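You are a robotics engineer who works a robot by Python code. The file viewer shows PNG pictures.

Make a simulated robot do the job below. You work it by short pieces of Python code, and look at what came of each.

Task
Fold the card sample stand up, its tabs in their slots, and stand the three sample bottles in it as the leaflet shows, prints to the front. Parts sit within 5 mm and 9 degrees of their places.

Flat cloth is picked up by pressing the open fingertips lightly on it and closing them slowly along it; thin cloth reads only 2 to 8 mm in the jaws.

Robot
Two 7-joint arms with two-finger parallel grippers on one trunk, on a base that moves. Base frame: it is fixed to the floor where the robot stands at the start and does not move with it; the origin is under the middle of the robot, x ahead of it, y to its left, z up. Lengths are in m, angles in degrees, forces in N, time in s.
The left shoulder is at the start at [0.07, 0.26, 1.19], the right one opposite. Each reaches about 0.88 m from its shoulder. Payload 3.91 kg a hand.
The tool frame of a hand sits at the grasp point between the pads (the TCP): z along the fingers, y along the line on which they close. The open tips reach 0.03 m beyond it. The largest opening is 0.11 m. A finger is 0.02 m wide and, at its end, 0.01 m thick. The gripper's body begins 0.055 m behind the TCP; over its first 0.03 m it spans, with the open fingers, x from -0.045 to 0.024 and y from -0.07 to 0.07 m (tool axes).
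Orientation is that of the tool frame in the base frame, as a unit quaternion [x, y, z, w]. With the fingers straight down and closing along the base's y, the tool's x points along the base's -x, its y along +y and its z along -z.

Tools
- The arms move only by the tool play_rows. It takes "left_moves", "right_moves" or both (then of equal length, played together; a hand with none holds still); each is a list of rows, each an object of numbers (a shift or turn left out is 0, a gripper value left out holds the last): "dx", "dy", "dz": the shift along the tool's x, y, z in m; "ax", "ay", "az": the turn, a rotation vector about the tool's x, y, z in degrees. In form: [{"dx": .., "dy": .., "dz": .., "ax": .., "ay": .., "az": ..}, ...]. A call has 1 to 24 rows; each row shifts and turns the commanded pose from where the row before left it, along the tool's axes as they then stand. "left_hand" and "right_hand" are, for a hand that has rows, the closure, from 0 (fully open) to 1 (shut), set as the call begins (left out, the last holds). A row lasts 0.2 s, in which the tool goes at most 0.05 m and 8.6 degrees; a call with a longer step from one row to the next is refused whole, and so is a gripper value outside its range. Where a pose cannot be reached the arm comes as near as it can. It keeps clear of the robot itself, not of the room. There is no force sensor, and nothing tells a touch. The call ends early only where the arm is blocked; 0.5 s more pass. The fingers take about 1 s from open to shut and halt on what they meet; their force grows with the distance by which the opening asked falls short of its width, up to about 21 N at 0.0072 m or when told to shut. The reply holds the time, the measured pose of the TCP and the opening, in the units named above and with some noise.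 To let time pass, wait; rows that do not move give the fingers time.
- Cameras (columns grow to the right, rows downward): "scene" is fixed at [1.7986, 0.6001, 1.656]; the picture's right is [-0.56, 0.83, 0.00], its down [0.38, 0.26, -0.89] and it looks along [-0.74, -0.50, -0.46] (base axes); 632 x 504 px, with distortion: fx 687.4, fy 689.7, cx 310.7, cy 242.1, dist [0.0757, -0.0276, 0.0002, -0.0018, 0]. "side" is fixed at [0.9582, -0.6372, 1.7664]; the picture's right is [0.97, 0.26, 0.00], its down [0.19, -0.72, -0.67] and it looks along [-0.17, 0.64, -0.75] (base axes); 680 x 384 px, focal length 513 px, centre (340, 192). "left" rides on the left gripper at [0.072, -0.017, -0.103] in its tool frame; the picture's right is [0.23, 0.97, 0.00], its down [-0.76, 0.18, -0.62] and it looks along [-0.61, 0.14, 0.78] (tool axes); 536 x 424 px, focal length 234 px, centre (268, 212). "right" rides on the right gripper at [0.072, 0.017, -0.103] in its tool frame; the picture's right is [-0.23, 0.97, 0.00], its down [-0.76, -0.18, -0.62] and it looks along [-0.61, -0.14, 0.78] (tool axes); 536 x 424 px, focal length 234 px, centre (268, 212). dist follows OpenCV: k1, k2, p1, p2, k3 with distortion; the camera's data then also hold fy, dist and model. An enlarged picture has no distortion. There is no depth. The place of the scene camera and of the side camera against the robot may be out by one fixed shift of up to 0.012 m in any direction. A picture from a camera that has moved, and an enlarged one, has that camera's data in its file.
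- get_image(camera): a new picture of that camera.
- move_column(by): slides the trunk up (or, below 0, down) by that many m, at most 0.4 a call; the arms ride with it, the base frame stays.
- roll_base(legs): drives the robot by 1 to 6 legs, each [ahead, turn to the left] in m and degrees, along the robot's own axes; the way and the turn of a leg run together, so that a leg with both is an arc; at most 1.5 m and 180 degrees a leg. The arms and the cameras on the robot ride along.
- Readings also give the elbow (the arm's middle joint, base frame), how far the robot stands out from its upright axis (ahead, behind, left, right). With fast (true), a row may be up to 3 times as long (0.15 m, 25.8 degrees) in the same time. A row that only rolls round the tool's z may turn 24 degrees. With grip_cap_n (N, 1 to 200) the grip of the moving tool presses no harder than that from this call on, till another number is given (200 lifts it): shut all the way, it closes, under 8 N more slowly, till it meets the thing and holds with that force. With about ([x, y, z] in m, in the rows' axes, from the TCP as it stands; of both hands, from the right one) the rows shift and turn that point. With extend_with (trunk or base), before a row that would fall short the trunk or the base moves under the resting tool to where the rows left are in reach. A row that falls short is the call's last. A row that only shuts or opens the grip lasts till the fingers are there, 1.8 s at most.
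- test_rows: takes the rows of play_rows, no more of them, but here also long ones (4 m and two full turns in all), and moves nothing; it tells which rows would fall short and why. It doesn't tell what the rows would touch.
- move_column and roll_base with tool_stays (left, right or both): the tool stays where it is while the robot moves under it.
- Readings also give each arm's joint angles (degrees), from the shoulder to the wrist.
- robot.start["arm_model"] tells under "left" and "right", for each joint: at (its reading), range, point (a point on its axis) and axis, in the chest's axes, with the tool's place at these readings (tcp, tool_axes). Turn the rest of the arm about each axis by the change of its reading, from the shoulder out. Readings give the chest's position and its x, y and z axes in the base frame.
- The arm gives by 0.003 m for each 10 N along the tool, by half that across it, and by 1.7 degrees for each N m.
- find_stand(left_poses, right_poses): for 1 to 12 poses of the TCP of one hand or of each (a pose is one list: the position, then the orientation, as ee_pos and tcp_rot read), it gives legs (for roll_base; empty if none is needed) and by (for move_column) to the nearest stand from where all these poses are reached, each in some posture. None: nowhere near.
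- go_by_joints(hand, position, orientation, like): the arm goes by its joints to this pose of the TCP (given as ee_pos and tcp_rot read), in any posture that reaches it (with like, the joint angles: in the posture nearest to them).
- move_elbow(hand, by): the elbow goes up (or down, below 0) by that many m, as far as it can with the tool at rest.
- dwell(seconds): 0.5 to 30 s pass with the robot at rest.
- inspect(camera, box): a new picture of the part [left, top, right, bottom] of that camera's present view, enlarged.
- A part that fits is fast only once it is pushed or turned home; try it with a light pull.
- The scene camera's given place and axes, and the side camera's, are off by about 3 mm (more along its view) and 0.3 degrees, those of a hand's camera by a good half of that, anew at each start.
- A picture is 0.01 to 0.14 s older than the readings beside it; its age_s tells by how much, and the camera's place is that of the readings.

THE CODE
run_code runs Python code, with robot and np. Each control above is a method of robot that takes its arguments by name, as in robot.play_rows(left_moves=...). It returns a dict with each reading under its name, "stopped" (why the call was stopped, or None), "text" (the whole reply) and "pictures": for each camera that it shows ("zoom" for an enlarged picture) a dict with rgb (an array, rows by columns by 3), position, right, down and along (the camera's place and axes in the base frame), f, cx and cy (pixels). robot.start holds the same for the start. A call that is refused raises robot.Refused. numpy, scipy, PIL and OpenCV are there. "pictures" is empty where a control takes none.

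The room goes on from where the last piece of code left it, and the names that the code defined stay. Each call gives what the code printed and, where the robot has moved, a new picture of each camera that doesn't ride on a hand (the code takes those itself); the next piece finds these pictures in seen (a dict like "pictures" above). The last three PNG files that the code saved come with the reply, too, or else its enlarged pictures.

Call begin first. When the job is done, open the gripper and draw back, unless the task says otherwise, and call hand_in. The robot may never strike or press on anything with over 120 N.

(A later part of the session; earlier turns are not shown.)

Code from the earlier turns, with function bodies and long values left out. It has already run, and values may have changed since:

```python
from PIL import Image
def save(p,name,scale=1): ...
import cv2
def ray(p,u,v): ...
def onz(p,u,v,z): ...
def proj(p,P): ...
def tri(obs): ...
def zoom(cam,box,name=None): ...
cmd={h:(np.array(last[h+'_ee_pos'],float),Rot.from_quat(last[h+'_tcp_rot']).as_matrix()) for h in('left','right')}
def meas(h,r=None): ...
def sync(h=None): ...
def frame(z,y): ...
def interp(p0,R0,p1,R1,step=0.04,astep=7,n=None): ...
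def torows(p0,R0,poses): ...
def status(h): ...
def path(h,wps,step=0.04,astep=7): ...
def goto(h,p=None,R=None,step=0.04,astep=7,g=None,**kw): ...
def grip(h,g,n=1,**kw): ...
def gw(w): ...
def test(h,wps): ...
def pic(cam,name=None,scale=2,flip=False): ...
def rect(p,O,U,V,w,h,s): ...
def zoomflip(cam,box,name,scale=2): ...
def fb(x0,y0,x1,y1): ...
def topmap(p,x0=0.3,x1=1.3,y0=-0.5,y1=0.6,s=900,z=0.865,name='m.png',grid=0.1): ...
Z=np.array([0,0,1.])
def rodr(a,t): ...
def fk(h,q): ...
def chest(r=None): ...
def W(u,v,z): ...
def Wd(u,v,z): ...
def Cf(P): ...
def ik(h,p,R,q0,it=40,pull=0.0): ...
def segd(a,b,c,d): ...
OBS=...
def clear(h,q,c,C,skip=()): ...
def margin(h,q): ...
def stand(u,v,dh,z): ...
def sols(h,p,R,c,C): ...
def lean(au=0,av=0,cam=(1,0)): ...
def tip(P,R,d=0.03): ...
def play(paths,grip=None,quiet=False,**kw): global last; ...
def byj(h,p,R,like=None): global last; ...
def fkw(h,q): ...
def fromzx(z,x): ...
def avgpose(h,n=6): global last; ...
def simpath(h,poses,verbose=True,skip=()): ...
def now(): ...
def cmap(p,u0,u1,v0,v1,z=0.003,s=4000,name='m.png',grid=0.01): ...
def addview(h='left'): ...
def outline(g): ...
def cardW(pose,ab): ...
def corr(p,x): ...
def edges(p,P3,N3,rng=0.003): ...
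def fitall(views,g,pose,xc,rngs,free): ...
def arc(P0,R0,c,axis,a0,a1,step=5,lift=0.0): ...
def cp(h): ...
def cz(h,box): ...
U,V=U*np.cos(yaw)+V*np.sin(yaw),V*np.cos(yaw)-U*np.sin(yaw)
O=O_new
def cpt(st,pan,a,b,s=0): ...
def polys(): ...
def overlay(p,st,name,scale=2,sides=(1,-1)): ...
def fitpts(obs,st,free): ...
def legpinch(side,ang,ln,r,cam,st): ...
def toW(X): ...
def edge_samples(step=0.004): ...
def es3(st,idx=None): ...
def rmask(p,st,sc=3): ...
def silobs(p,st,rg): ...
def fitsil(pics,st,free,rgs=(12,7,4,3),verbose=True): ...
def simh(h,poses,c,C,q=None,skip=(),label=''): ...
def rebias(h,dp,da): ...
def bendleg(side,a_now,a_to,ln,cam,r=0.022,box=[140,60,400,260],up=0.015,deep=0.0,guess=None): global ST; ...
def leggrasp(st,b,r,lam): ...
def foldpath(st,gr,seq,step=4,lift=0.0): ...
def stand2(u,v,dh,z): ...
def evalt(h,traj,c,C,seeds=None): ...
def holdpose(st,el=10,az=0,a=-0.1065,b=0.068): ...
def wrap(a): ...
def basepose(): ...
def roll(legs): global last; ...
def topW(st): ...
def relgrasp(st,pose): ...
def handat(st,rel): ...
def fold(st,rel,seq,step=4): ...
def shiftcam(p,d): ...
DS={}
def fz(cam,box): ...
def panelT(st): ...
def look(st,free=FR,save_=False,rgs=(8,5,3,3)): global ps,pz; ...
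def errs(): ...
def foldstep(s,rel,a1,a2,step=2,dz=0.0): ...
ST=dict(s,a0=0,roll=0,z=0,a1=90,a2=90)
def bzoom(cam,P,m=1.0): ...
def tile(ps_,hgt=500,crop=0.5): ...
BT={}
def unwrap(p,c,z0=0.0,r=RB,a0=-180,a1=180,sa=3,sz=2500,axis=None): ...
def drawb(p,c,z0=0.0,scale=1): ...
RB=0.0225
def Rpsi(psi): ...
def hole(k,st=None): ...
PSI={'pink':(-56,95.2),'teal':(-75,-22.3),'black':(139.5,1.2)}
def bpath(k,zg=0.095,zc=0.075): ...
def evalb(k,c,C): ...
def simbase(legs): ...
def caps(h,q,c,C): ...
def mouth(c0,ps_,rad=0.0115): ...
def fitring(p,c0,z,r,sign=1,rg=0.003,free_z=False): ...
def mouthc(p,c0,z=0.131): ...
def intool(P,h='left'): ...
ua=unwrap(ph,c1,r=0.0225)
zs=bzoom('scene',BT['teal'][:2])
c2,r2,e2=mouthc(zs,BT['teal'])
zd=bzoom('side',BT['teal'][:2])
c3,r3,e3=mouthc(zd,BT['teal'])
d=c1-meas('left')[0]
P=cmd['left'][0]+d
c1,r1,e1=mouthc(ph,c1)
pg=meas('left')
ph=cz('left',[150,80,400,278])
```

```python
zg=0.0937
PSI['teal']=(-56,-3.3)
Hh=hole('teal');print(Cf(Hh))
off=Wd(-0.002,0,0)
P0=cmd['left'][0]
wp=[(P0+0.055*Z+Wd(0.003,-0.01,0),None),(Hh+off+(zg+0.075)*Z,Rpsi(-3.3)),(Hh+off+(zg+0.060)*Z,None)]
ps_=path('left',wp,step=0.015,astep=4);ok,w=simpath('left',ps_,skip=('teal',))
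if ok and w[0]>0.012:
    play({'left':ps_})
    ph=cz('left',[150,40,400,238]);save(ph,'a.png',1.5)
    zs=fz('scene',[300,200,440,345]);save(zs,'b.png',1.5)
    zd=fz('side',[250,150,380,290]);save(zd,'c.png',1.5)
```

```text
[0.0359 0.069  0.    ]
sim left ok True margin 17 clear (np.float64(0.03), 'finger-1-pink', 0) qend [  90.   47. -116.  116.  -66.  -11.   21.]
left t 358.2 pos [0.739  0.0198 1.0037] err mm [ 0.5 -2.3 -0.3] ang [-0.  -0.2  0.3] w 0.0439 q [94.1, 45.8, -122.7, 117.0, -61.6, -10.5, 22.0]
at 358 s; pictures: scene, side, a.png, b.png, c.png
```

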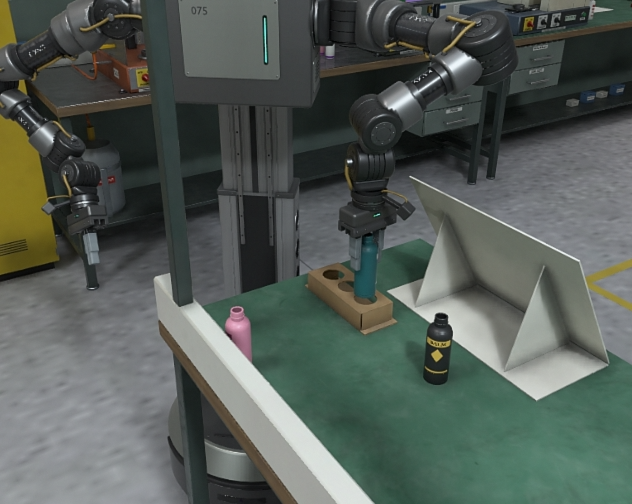

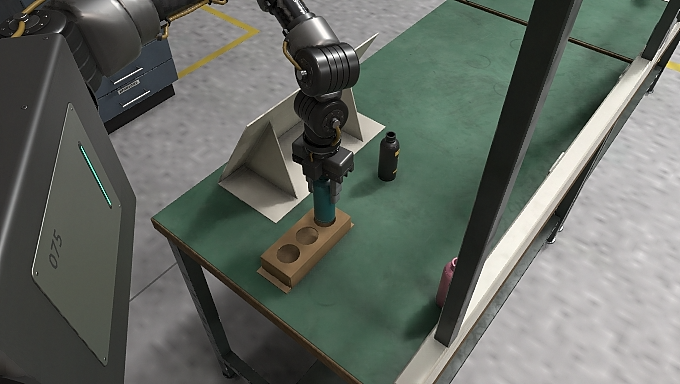

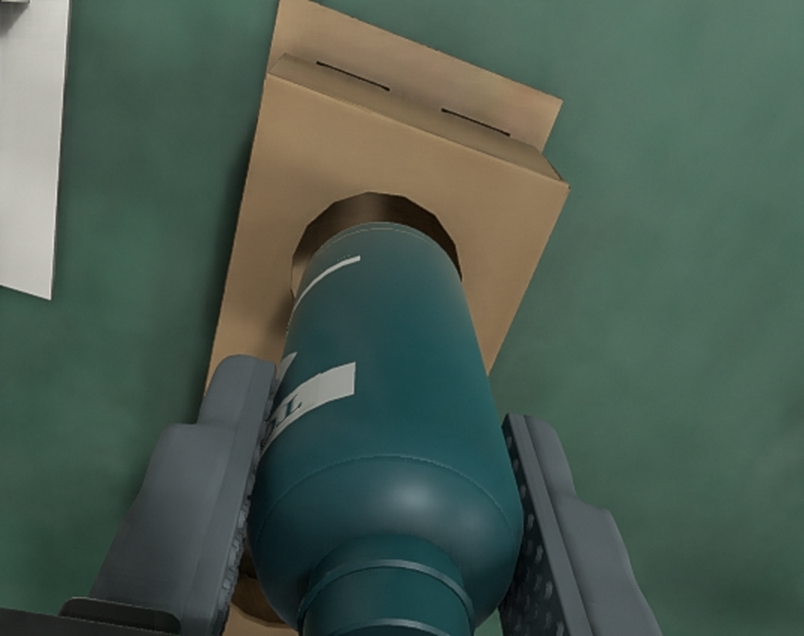

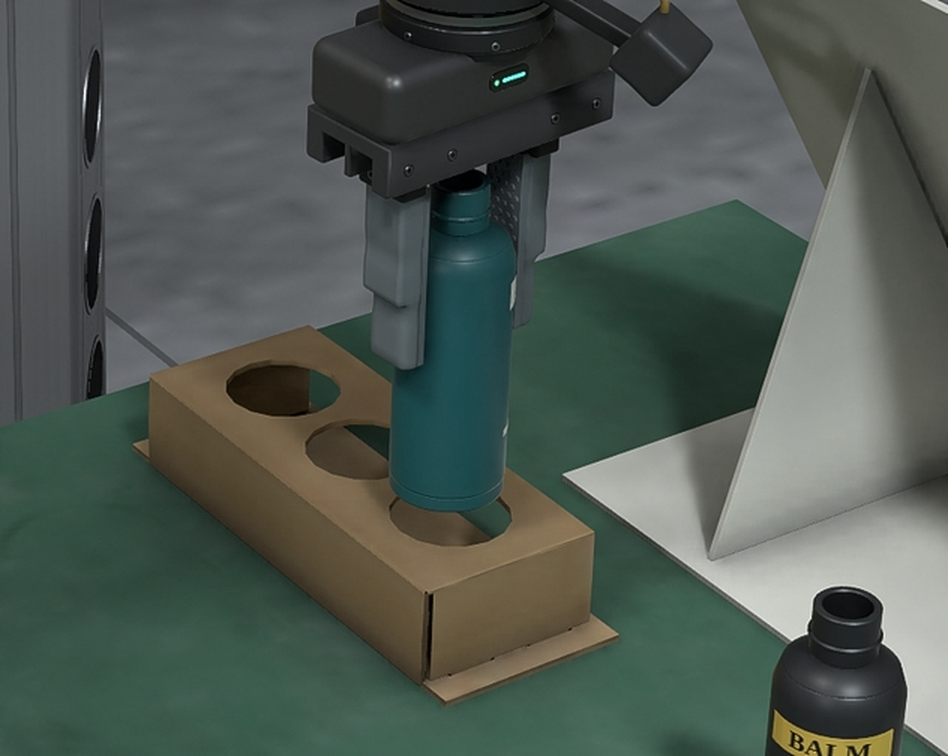

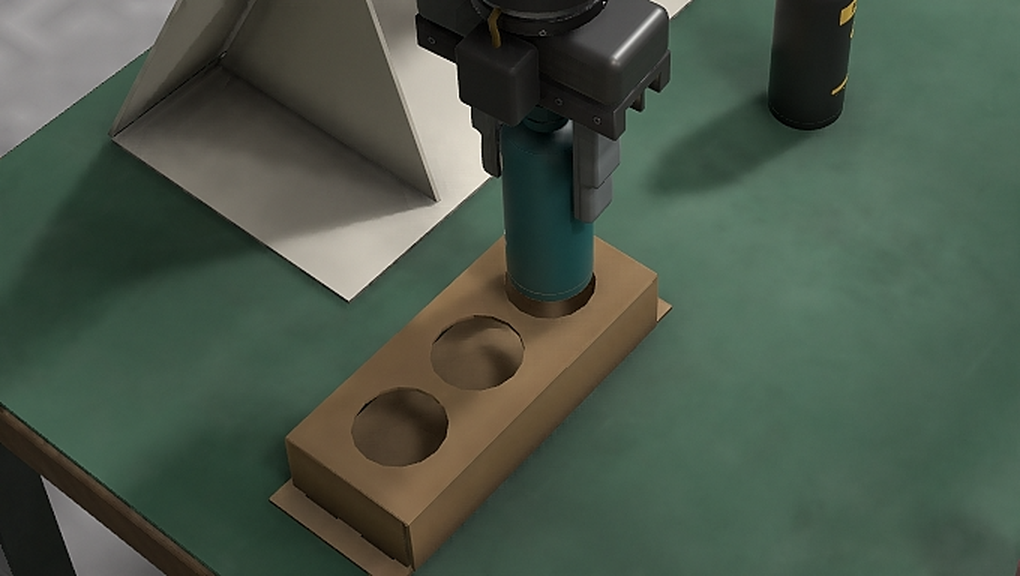

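```python
def rect(p,c,z0,z1,hw=0.035,s=8000):
    d=np.r_[c[:2],0]-np.r_[p['position'][:2],0];d/=np.linalg.norm(d);lat=np.cross(d,Z)
    xs=np.arange(-hw,hw,1/s);zs_=np.arange(z1,z0,-1/s);X,H_=np.meshgrid(xs,zs_)
    P=np.r_[c[:2],O[2]]+X[...,None]*lat+H_[...,None]*Z
    uv=proj(p,P).astype(np.float32);return cv2.remap(p['rgb'],uv[...,0],uv[...,1],cv2.INTER_CUBIC),lat,xs,zs_
def edges(im,xs,rows,rad=RB,rg=0.004):
    g=cv2.GaussianBlur(im.astype(np.float32),(0,0),1.5);g=np.log(g+10)
    d=np.linalg.norm(np.gradient(g,axis=1),axis=-1)[rows]
    d=np.minimum(d,np.percentile(d,99)).mean(0);o=[]
    for sg in(-1,1):
        m=np.abs(xs-sg*rad)<rg;o.append(xs[m][d[m].argmax()])
    return o
def bzoom2(cam,c,z0,z1):
    p0=shiftcam(seen[cam],DS[cam])
    a=proj(p0,np.r_[c[:2],O[2]+z0]);b=proj(p0,np.r_[c[:2],O[2]+z1]);c_=(a+b)/2;hh=max(np.linalg.norm(a-b)*0.7,32)
    return fz(cam,[c_[0]-hh*0.8,c_[1]-hh,c_[0]+hh*0.8,c_[1]+hh])
def align(c,zb,name='a.png',lo=0.006,hi=0.03):
    A=[];b=[];ims=[]
    for cam in('scene','side'):
        p=bzoom2(cam,c,0.02,zb+0.07);im,lat,xs,zz=rect(p,c,0.01,zb+0.07)
        e=edges(im,xs,(zz>zb+lo)&(zz<zb+hi));A.append([lat@U,lat@V]);b.append((e[0]+e[1])/2)
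        print(cam,'edges mm',np.round(np.array(e)*1e3,1),'w',round((e[1]-e[0])*1e3,1),'mid',round(b[-1]*1e3,2))
        im=np.ascontiguousarray(np.clip((im/255.)**0.7*255,0,255).astype(np.uint8))
        for x,col in((e[0],(255,255,0)),(e[1],(255,255,0)),(-0.024,(255,0,0)),(0.024,(255,0,0))):
            j=int(np.argmin(abs(xs-x)));im[::6,j]=col
        ims.append(im)
    Image.fromarray(np.hstack(ims)).save(name)
    d=np.linalg.solve(np.array(A),np.array(b));print('bottle - hole (u,v) mm',np.round(d*1e3,2));return d
d=align(Hh,0.06)
for p,n in((zs,'b.png'),(zd,'c.png')):
    im=cv2.resize(p['rgb'],None,fx=2,fy=2,interpolation=cv2.INTER_CUBIC);t=np.linspace(0,2*np.pi,48)
    for k in('pink','black','teal'):
        X=hole(k)+0.045*Z+0.0245*(np.cos(t)[:,None]*U+np.sin(t)[:,None]*V)
        cv2.polylines(im,[np.round(proj(p,X)*2*16+8).astype(np.int32)],True,(255,255,0),1,cv2.LINE_AA,4)
    Image.fromarray(im[350:,200:900]).save(n)
```

```text
scene edges mm [-24.1  21.1] w 45.3 mid -1.5
side edges mm [-22.1  22.8] w 44.9 mid 0.31
bottle - hole (u,v) mm [-0.92  1.18]
at 358 s; pictures: a.png, b.png, c.png
```

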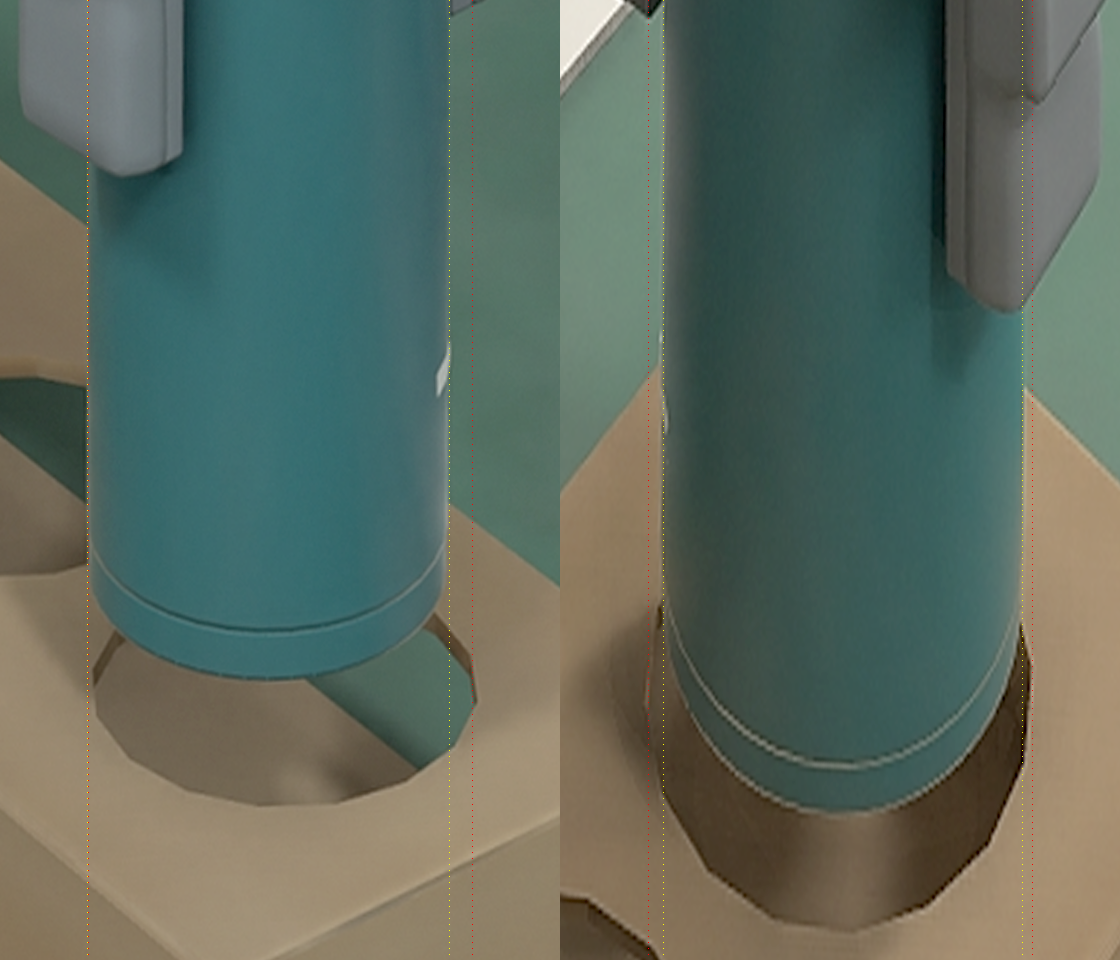

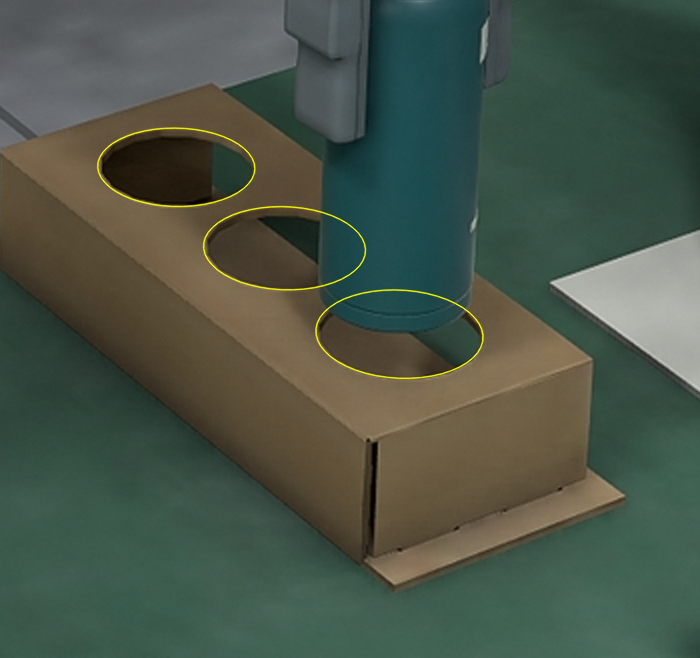

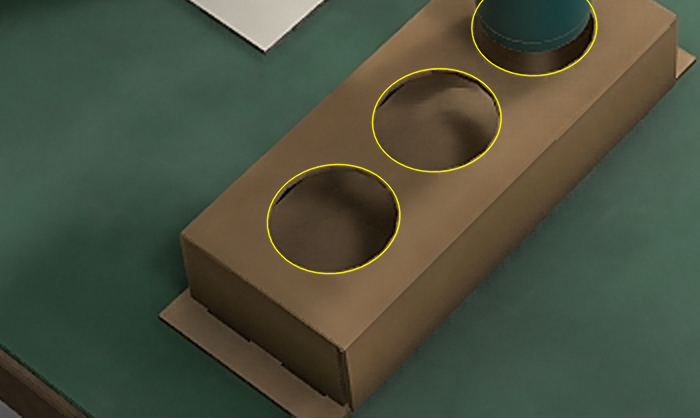

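```python
Hh=hole('teal')+Wd(0.0004,-0.00045,0)
goto('left',cmd['left'][0]+Wd(0.0013,-0.0016,-0.009),step=0.004)
d=align(Hh,0.051)
```

```text
left t 359.3 pos [0.7384 0.0236 0.9951] err mm [ 0.9 -0.3  0.1] ang [-0.1 -0.1 -0.2] w 0.0439 q [93.0, 45.4, -123.9, 115.5, -59.8, -11.2, 20.3]
scene edges mm [-22.9  22.5] w 45.4 mid -0.19
side edges mm [-21.9  22.8] w 44.6 mid 0.44
bottle - hole (u,v) mm [0.2 0.4]
at 359 s; pictures: scene, side, a.png
```

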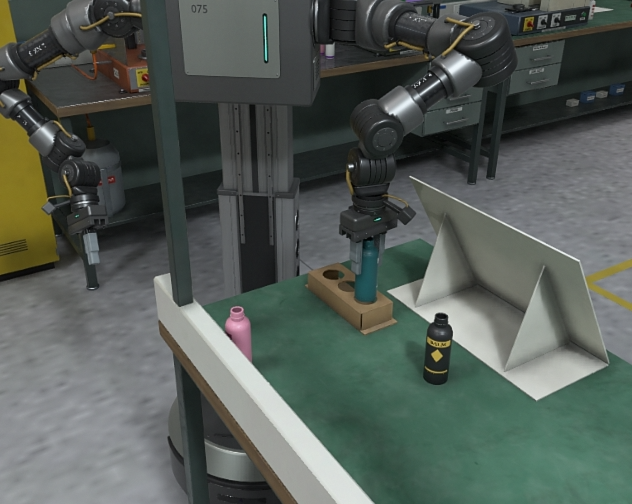

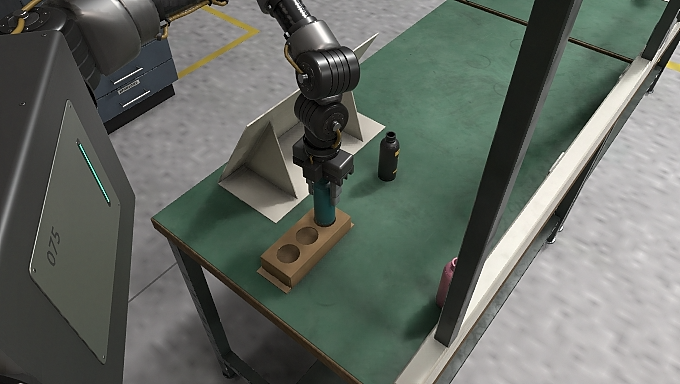

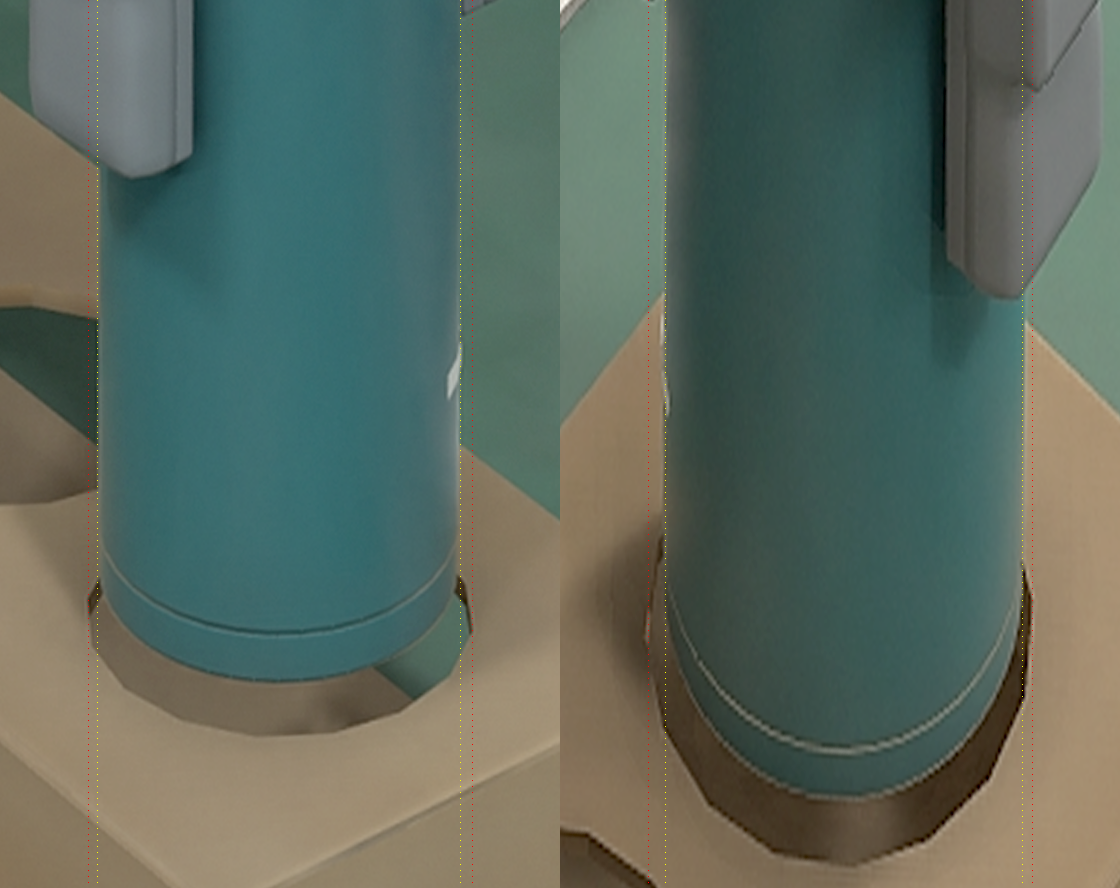

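```python
goto('left',cmd['left'][0]+Wd(-0.0002,-0.0004,-0.018),step=0.003)
d=align(Hh,0.033,lo=0.025,hi=0.045)
s=look(ST)
```

```text
left t 360.9 pos [0.7376 0.0223 0.9759] err mm [ 0.5 -1.5 -1.1] ang [-0.  -0.2 -0.2] w 0.0439 q [90.3, 44.9, -124.1, 113.6, -58.2, -12.7, 18.8]
scene edges mm [-22.6  22.8] w 45.4 mid 0.06
side edges mm [-22.9  21.9] w 44.8 mid -0.5
bottle - hole (u,v) mm [-0.35 -0.36]
{'u': -21.4, 'v': 23.5, 'yaw': 1.2, 'a1': 90.4, 'a2': 90.0, 'an': 90, 'af': 89.6, 'z': 0.4, 'a0': 0.2, 'roll': -0.3}
at 361 s; pictures: scene, side, a.png
```

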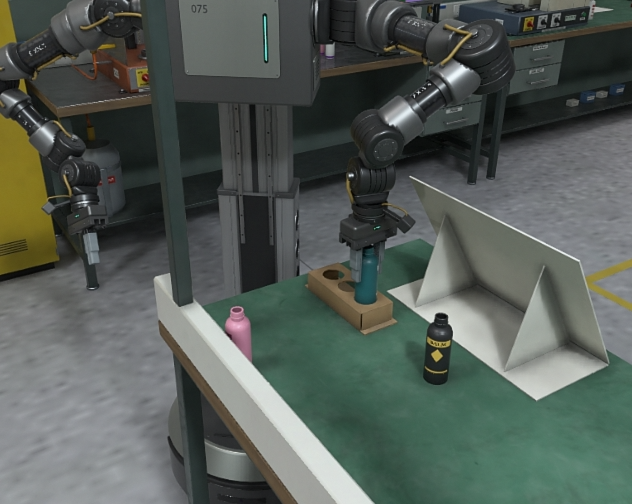

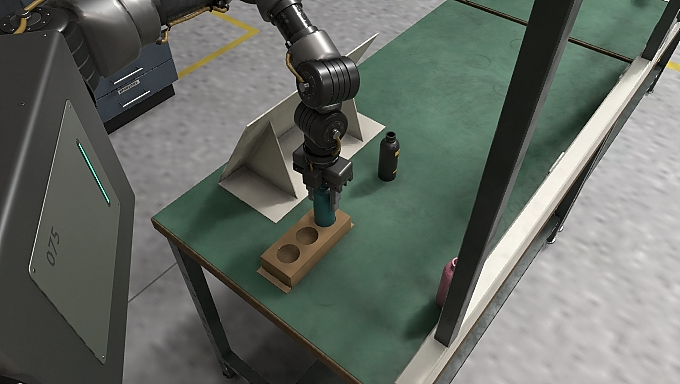

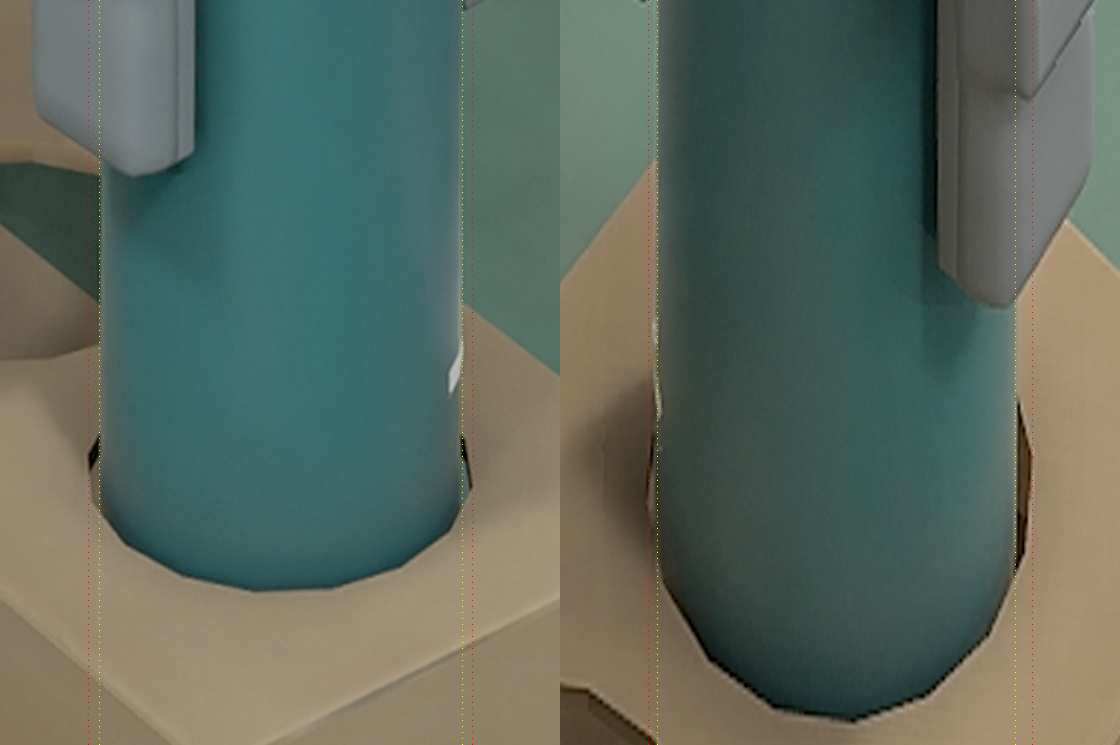

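```python
dz=(O[2]+zg+0.003)-meas('left')[0][2]
goto('left',cmd['left'][0]+Wd(0.0002,0.0002,dz+0.002),step=0.004)
dz=(O[2]+zg+0.0028)-meas('left')[0][2];print(dz)
goto('left',cmd['left'][0]+Wd(0,0,dz),step=0.0015)
d=align(Hh,0.003,lo=0.047,hi=0.06)
s=look(ST)
```

```text
left t 362.9 pos [0.7372 0.0229 0.9501] err mm [-0.1 -1.1  0. ] ang [-0.  -0.2 -0.2] w 0.0439 q [86.6, 44.1, -124.3, 110.4, -55.7, -14.3, 16.4]
-0.0033123017979096447
left t 363.8 pos [0.7368 0.0228 0.9464] err mm [-0.5 -1.2 -0.4] ang [-0.  -0.2 -0.2] w 0.0439 q [86.2, 44.0, -124.3, 110.0, -55.5, -14.5, 16.2]
scene edges mm [-22.1  22.4] w 44.5 mid 0.13
side edges mm [-22.9  22.6] w 45.5 mid -0.12
bottle - hole (u,v) mm [-0.   -0.16]
{'u': -21.4, 'v': 23.5, 'yaw': 1.2, 'a1': 90.3, 'a2': 90.1, 'an': 90, 'af': 89.6, 'z': 0.3, 'a0': 0.3, 'roll': -0.2}
at 364 s; pictures: scene, side, a.png
```

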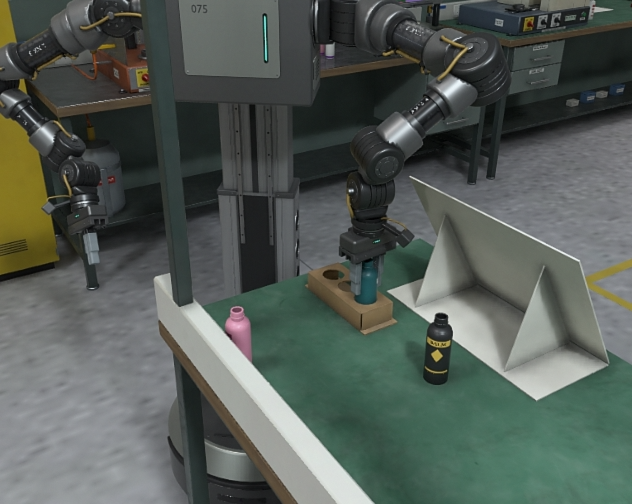

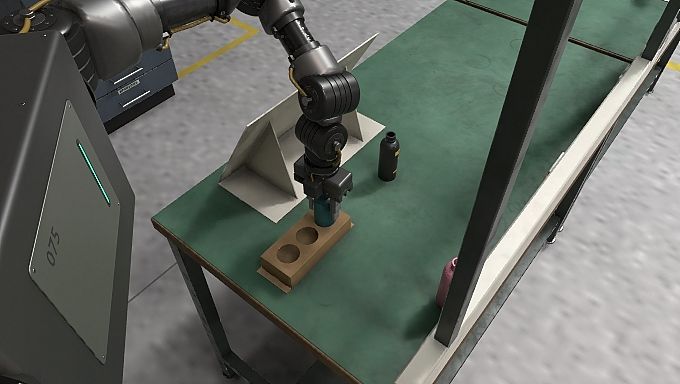

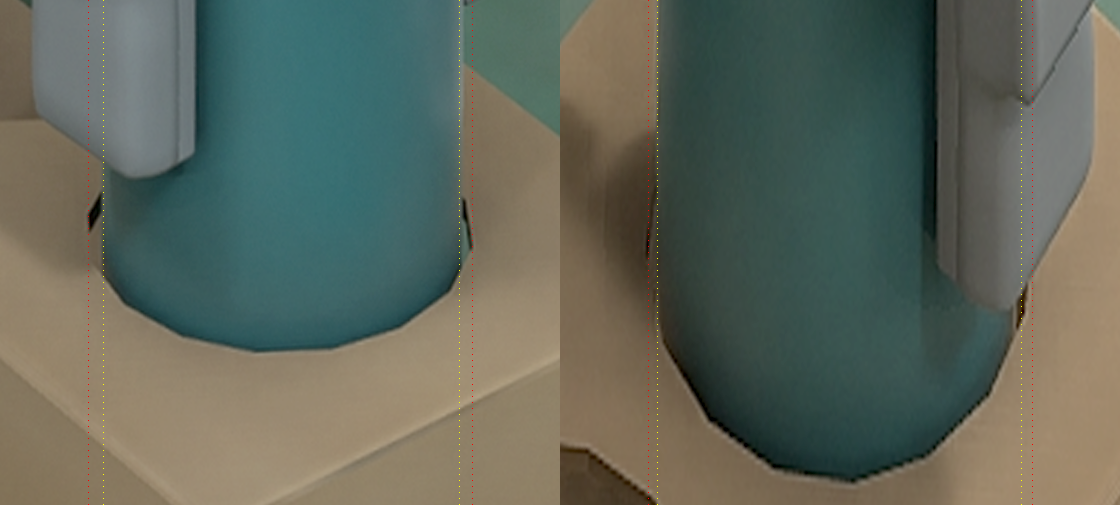

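```python
grip('left',gw(0.052),n=3)
grip('left',gw(0.068),n=2)
goto('left',cmd['left'][0]+0.10*Z,step=0.015)
ph=bzoom('left',Hh[:2],1.7);c1,r1,e1=mouthc(ph,Hh+Wd(-0.001,0,0),0.134);print('hand',Cf(c1),r1,e1)
zs=bzoom('scene',Hh[:2]);c2,r2,e2=mouthc(zs,Hh,0.134);print('scene',Cf(c2),r2,e2)
zd=bzoom('side',Hh[:2]);c3,r3,e3=mouthc(zd,Hh,0.134);print('side',Cf(c3),r3,e3,'hole',Cf(Hh))
def gam(im,g=0.6): return np.clip((im/255.)**g*255,0,255).astype(np.uint8)
Image.fromarray(gam(np.vstack([unwrap(ph,c1,0.003),unwrap(zs,Hh,0.003),unwrap(zd,Hh,0.003)]))).save('b.png')
save(drawb(ph,c1,0.003),'a.png',1.3)
OBS['teal']=(np.r_[Hh[:2],O[2]+0.02],np.r_[Hh[:2],O[2]+0.115],0.0225)
```

```text
left t 364.8 pos [0.7369 0.0227 0.9462] err mm [-0.4 -1.3 -0.6] ang [-0.  -0.2 -0.2] w 0.0522 q [86.2, 44.0, -124.3, 110.0, -55.5, -14.6, 16.2]
left t 365.8 pos [0.737  0.0227 0.946 ] err mm [-0.3 -1.3 -0.8] ang [-0.  -0.2 -0.2] w 0.068 q [86.2, 43.9, -124.3, 110.0, -55.5, -14.5, 16.2]
left t 367.6 pos [0.7366 0.0223 1.0474] err mm [-0.7 -1.7  0.6] ang [-0.  -0.2 -0.2] w 0.068 q [100.1, 47.2, -121.8, 121.0, -65.4, -6.4, 24.4]
hand [0.0352 0.0678 0.134 ] 0.008407584665341458 0.030093230738962386
scene [0.0359 0.0678 0.134 ] 0.008186393424537166 0.09404875079474123
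side [0.0362 0.0679 0.134 ] 0.008167111364494798 0.10714691281427824 hole [0.0363 0.0686 0.    ]
at 368 s; pictures: scene, side, b.png, a.png
```

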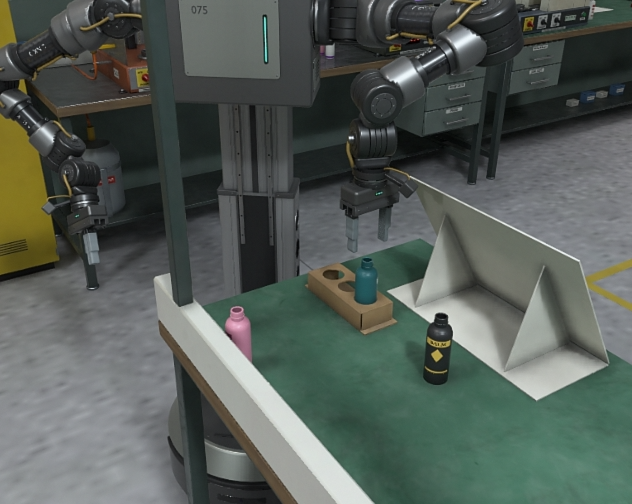

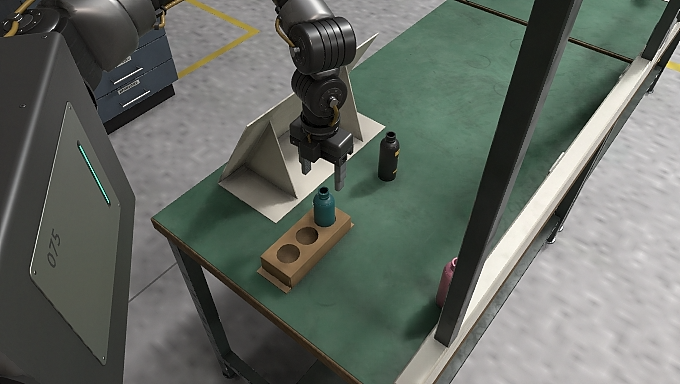

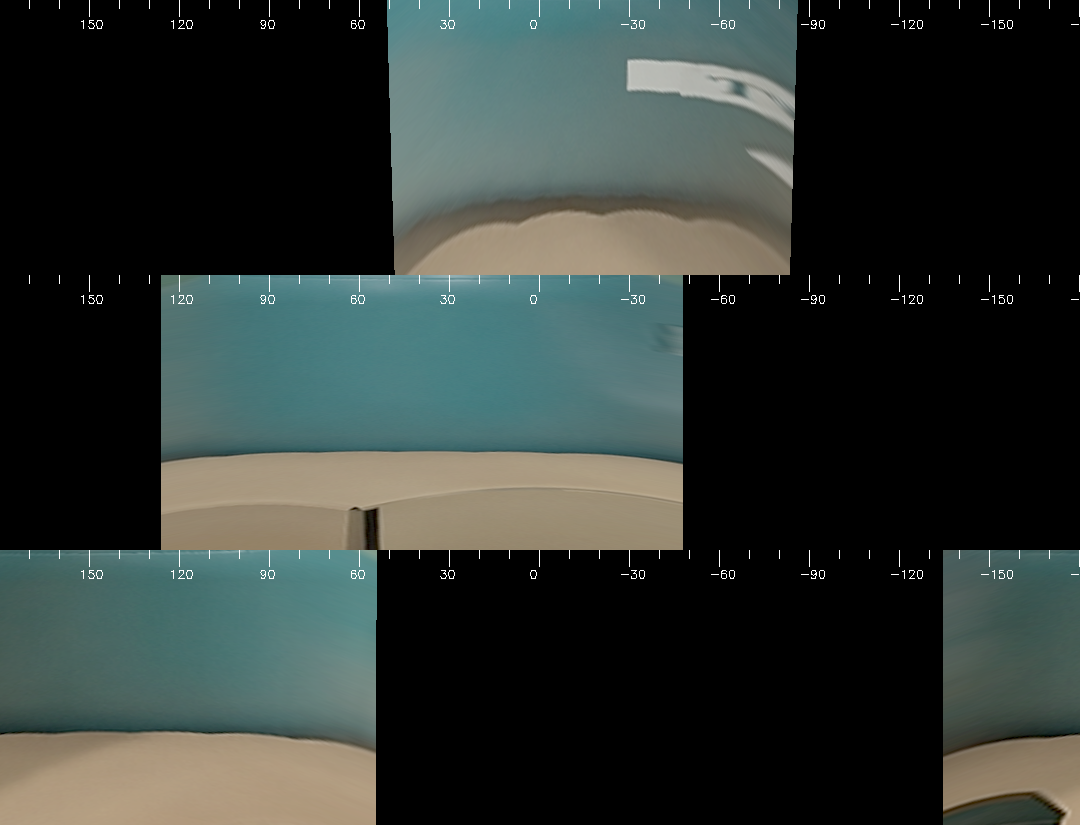

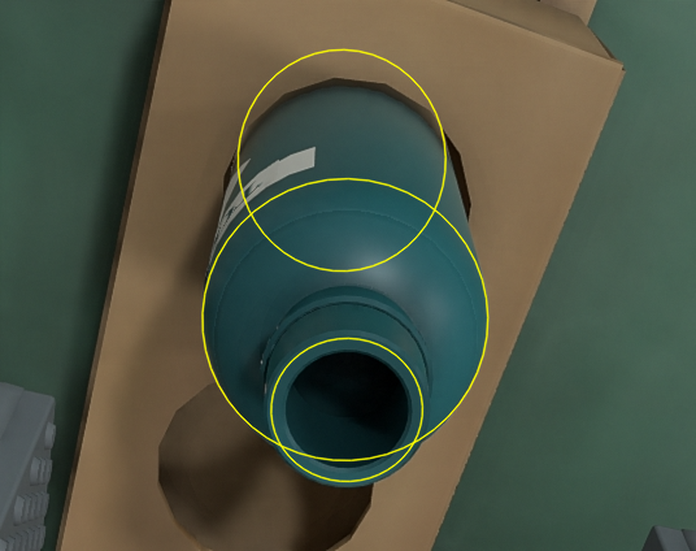

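```python
Pb=np.r_[BT['pink'][:2],O[2]+0.094]
wp=[(cmd['left'][0]+0.02*Z,None),(Pb+0.11*Z+Wd(-0.002,-0.03,0),Rpsi(-87.5)),(Pb+0.095*Z+Wd(-0.002,0,0),None)]
ps_=path('left',wp,step=0.03,astep=7);ok,w=simpath('left',ps_)
simpath('left',path('left',wp+[(Pb,None)]),skip=('pink',))
if ok and w[0]>0.012:
    play({'left':ps_},grip={'left':gw(0.064)})
    last=robot.dwell(seconds=1.5)
    ph=bzoom('left',BT['pink'][:2],2.0);c1,r1,e1=mouthc(ph,BT['pink']);print('hand',Cf(c1),r1,e1,intool(c1))
    zs=bzoom('scene',BT['pink'][:2]);c2,r2,e2=mouthc(zs,BT['pink']);print('scene',Cf(c2),r2,e2)
    zd=bzoom('side',BT['pink'][:2])
    save(drawb(cz('left',[130,40,410,262]),c1),'a.png',1.5)
    Image.fromarray(gam(np.vstack([unwrap(zs,c2),unwrap(zd,c2)]))).save('b.png')
    save(drawb(zs,c2),'c.png',1.5)
```

```text
sim left ok True margin 12 clear (np.float64(0.023), 'body-post', 15) qend [  90.    1. -114.   53.  -70.   15.   92.]
sim left ok True margin 12 clear (np.float64(0.013), 'finger1-rail', 17) qend [  80.   -4. -119.   37.  -64.   15.   86.]
left t 371.4 pos [ 1.0178 -0.0811  1.0397] err mm [-2.2 -1.6  0.4] ang [-0.1  0.   0.1] w 0.0641 q [89.9, 1.7, -112.5, 53.0, -71.7, 13.3, 91.9]
hand [0.0478 0.3691 0.131 ] 0.008333502798106806 0.041969687799646556 [-0.002   0.0036  0.0585]
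scene [0.0484 0.3685 0.131 ] 0.008194350205955117 0.0951219062874181
at 373 s; pictures: scene, side, a.png, b.png, c.png
```

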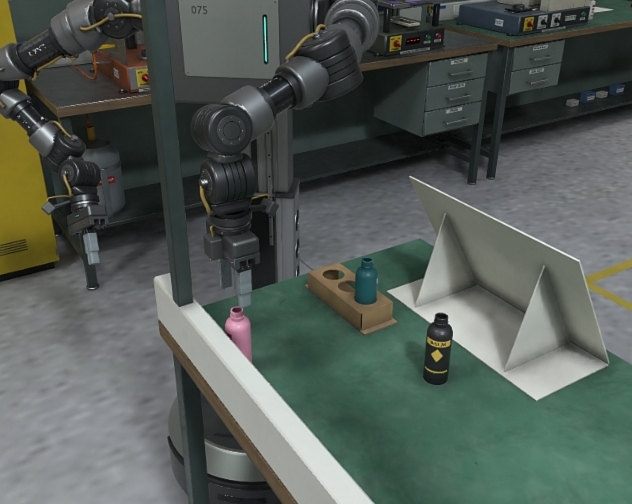

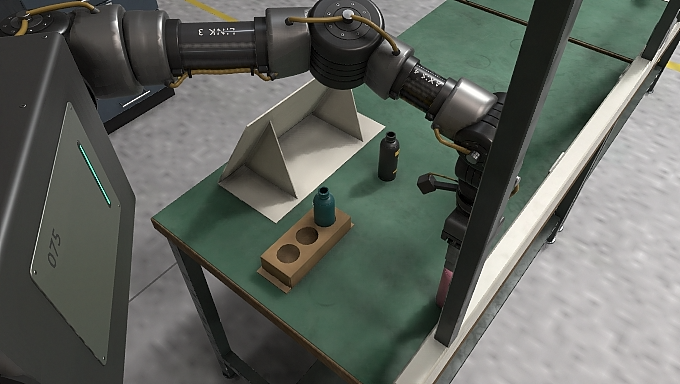

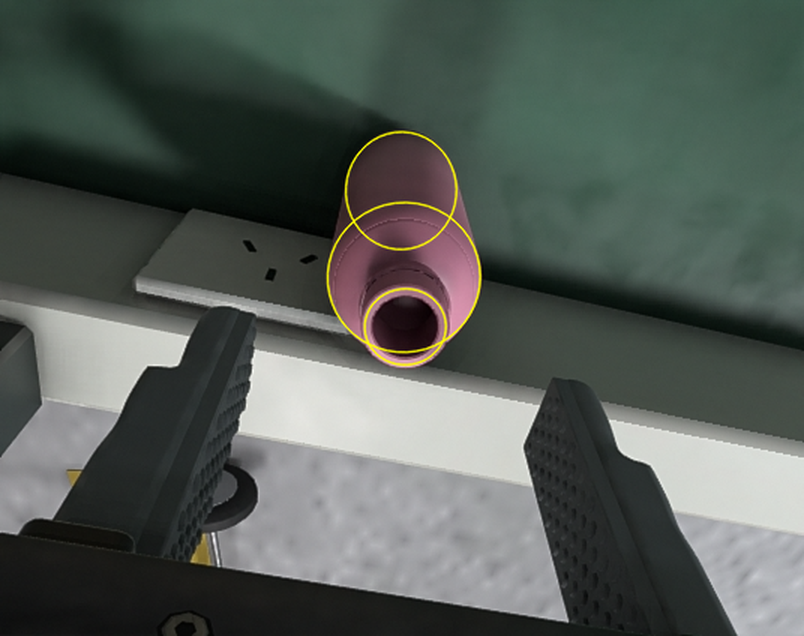

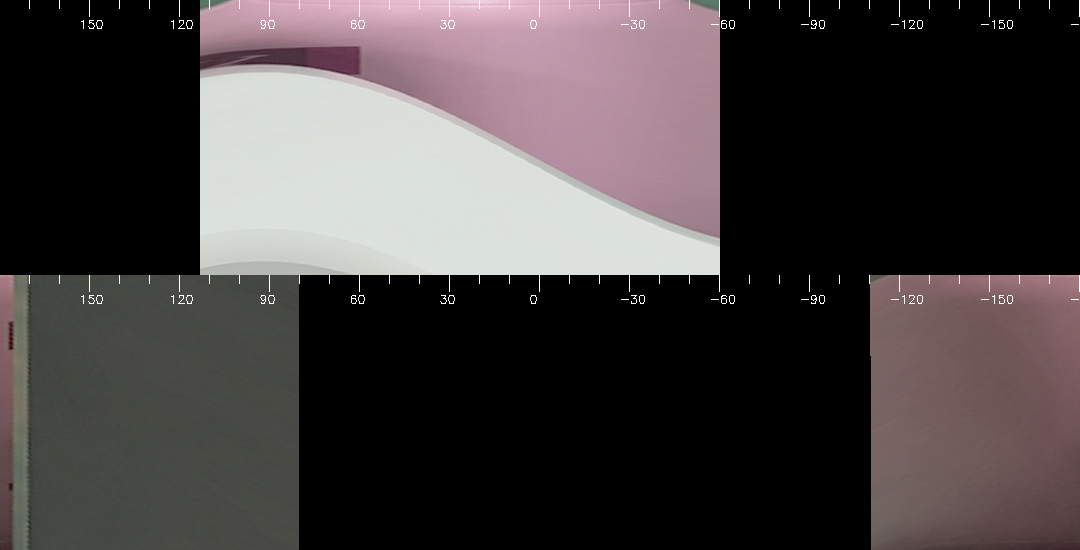

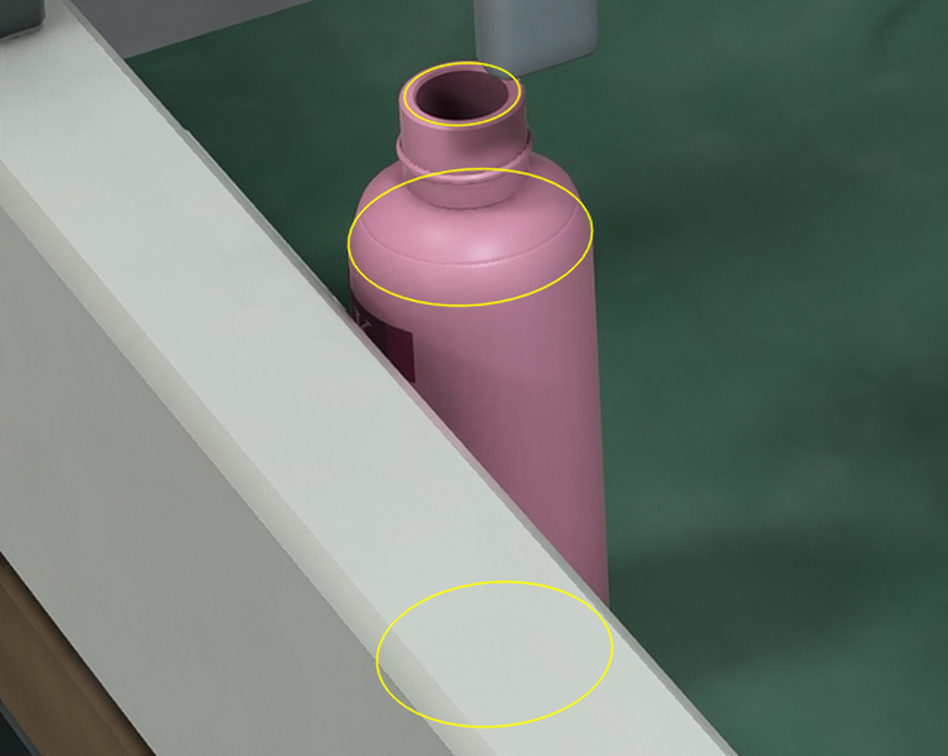

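```python
d=c1-meas('left')[0];d[2]=0
goto('left',cmd['left'][0]+d*0.7-0.04*Z,step=0.012)
ph=cz('left',[170,90,370,248]);c1,r1,e1=mouthc(ph,c1);it=intool(c1);print(Cf(c1),r1,e1,it)
if abs(it[0])<0.004 and abs(it[1])<0.004:
    d=c1-meas('left')[0];d[2]=0
    P=cmd['left'][0]+d*0.6;P[2]=O[2]+0.094
    goto('left',P,step=0.012)
    print(intool(c1))
ph=cz('left',[150,100,400,298]);save(drawb(ph,c1),'a.png',1.5)
save(fz('scene',[165,230,295,385]),'b.png',1.2)
```

```text
left t 374.3 pos [ 1.0217 -0.0791  0.9987] err mm [-0.7 -1.3 -0.6] ang [0.  0.  0.1] w 0.0641 q [85.6, -0.7, -114.7, 46.4, -68.7, 13.4, 88.9]
[0.0479 0.3667 0.131 ] 0.008375122070395404 0.04545718253090952 [0.0027 0.0001 0.0174]
left t 375.7 pos [ 1.0209 -0.078   0.9441] err mm [-0.  -1.  -0.2] ang [0.  0.  0.1] w 0.0641 q [80.4, -3.8, -120.5, 38.7, -62.9, 16.3, 87.4]
[ 0.0015 -0.0005 -0.0372]
at 376 s; pictures: scene, side, a.png, b.png
```

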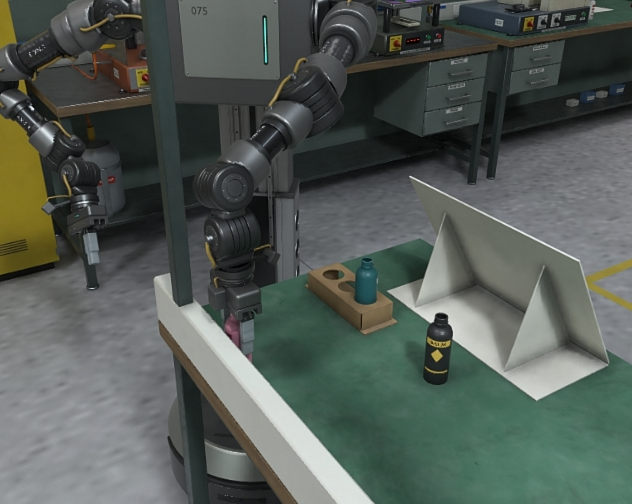

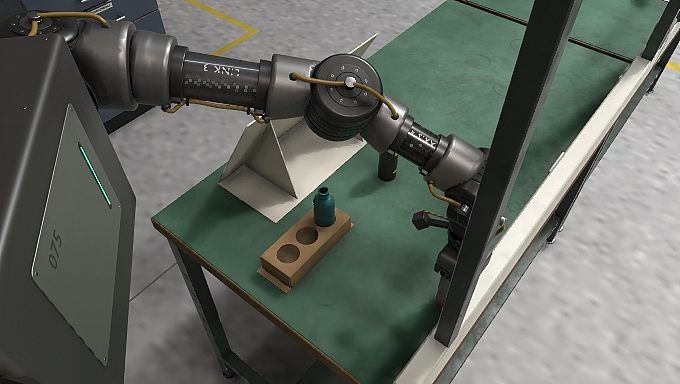

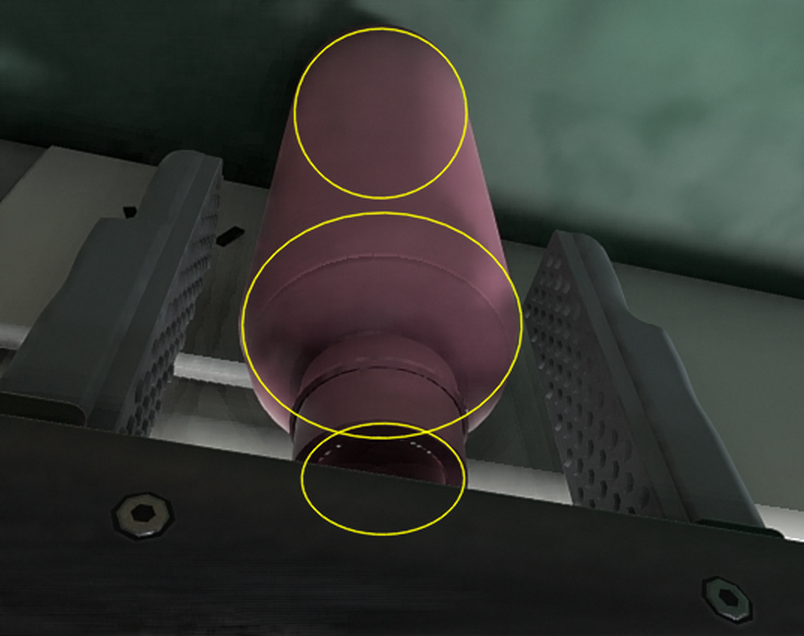

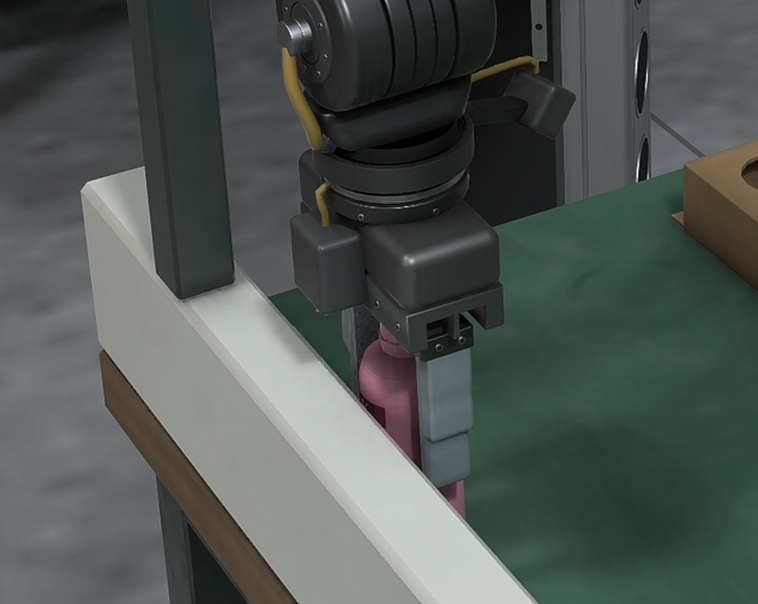

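```python
grip('left',gw(0.05),n=2)
grip('left',1.0,n=2,grip_cap_n=7)
grip('left',1.0,n=3,grip_cap_n=16)
pg=meas('left');print(Cf(pg[0]));zg=pg[0][2]-O[2]
assert 0.042<last['left_gripper_width']<0.046
play({'left':path('left',[(cmd['left'][0]+Wd(0,-0.002,0.007),None),(cmd['left'][0]+Wd(0.002,-0.03,0.025),None)],step=0.007)})
save(cz('left',[150,80,400,278]),'c.png',1.2)
Hh=hole('pink')+Wd(0.0004,-0.00045,0);off=Wd(-0.0007,-0.0015,0)
P0=cmd['left'][0];P1_=P0+Wd(0,-0.06,0.05)
wp=[(P1_,None),(Hh+off+(zg+0.075)*Z+Wd(0,0.03,0),Rpsi(65.2)),(Hh+off+(zg+0.075)*Z,None),(Hh+off+(zg+0.060)*Z,None)]
ps_=path('left',wp,step=0.015,astep=5);ok,w=simpath('left',ps_,skip=('pink',))
if ok and w[0]>0.012:
    play({'left':ps_})
    d=align(Hh,0.06)
    ph=cz('left',[150,40,400,238]);save(ph,'b.png',1.2)
```

```text
left t 376.7 pos [ 1.0219 -0.0765  0.9445] err mm [1.  0.5 0.2] ang [0.  0.  0.1] w 0.0499 q [80.4, -3.8, -120.5, 38.6, -62.9, 16.3, 87.3]
left t 377.9 pos [ 1.0218 -0.0781  0.9429] err mm [ 0.9 -1.1 -1.4] ang [0.  0.1 0.1] w 0.0445 q [80.3, -4.0, -120.7, 38.1, -63.0, 16.5, 87.2]
left t 378.6 pos [ 1.022  -0.0782  0.9429] err mm [ 1.1 -1.2 -1.4] ang [0.  0.1 0.1] w 0.0442 q [80.3, -4.1, -120.8, 38.0, -63.0, 16.6, 87.2]
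[0.0486 0.3694 0.0926]
left t 380.4 pos [ 0.9958 -0.0656  0.9707] err mm [ 1.9 -1.8  1.4] ang [0.  0.  0.1] w 0.0442 q [83.9, 5.0, -114.9, 55.4, -65.4, 8.9, 92.1]
sim left ok True margin 7 clear (np.float64(0.051), 'body-post', 0) qend [  89.   37. -120.  135.  -68.  -22.  -20.]
left t 389.2 pos [ 0.6906 -0.0835  1.003 ] err mm [-0.5 -1.1  0.1] ang [ 0.2 -0.1 -0. ] w 0.0442 q [93.0, 34.4, -125.3, 136.3, -63.7, -22.0, -18.5]
scene edges mm [-23.4  21.6] w 45.0 mid -0.87
side edges mm [-21.2  24.1] w 45.4 mid 1.44
bottle - hole (u,v) mm [0.57 1.5 ]
at 389 s; pictures: scene, side, c.png, a.png, b.png
```

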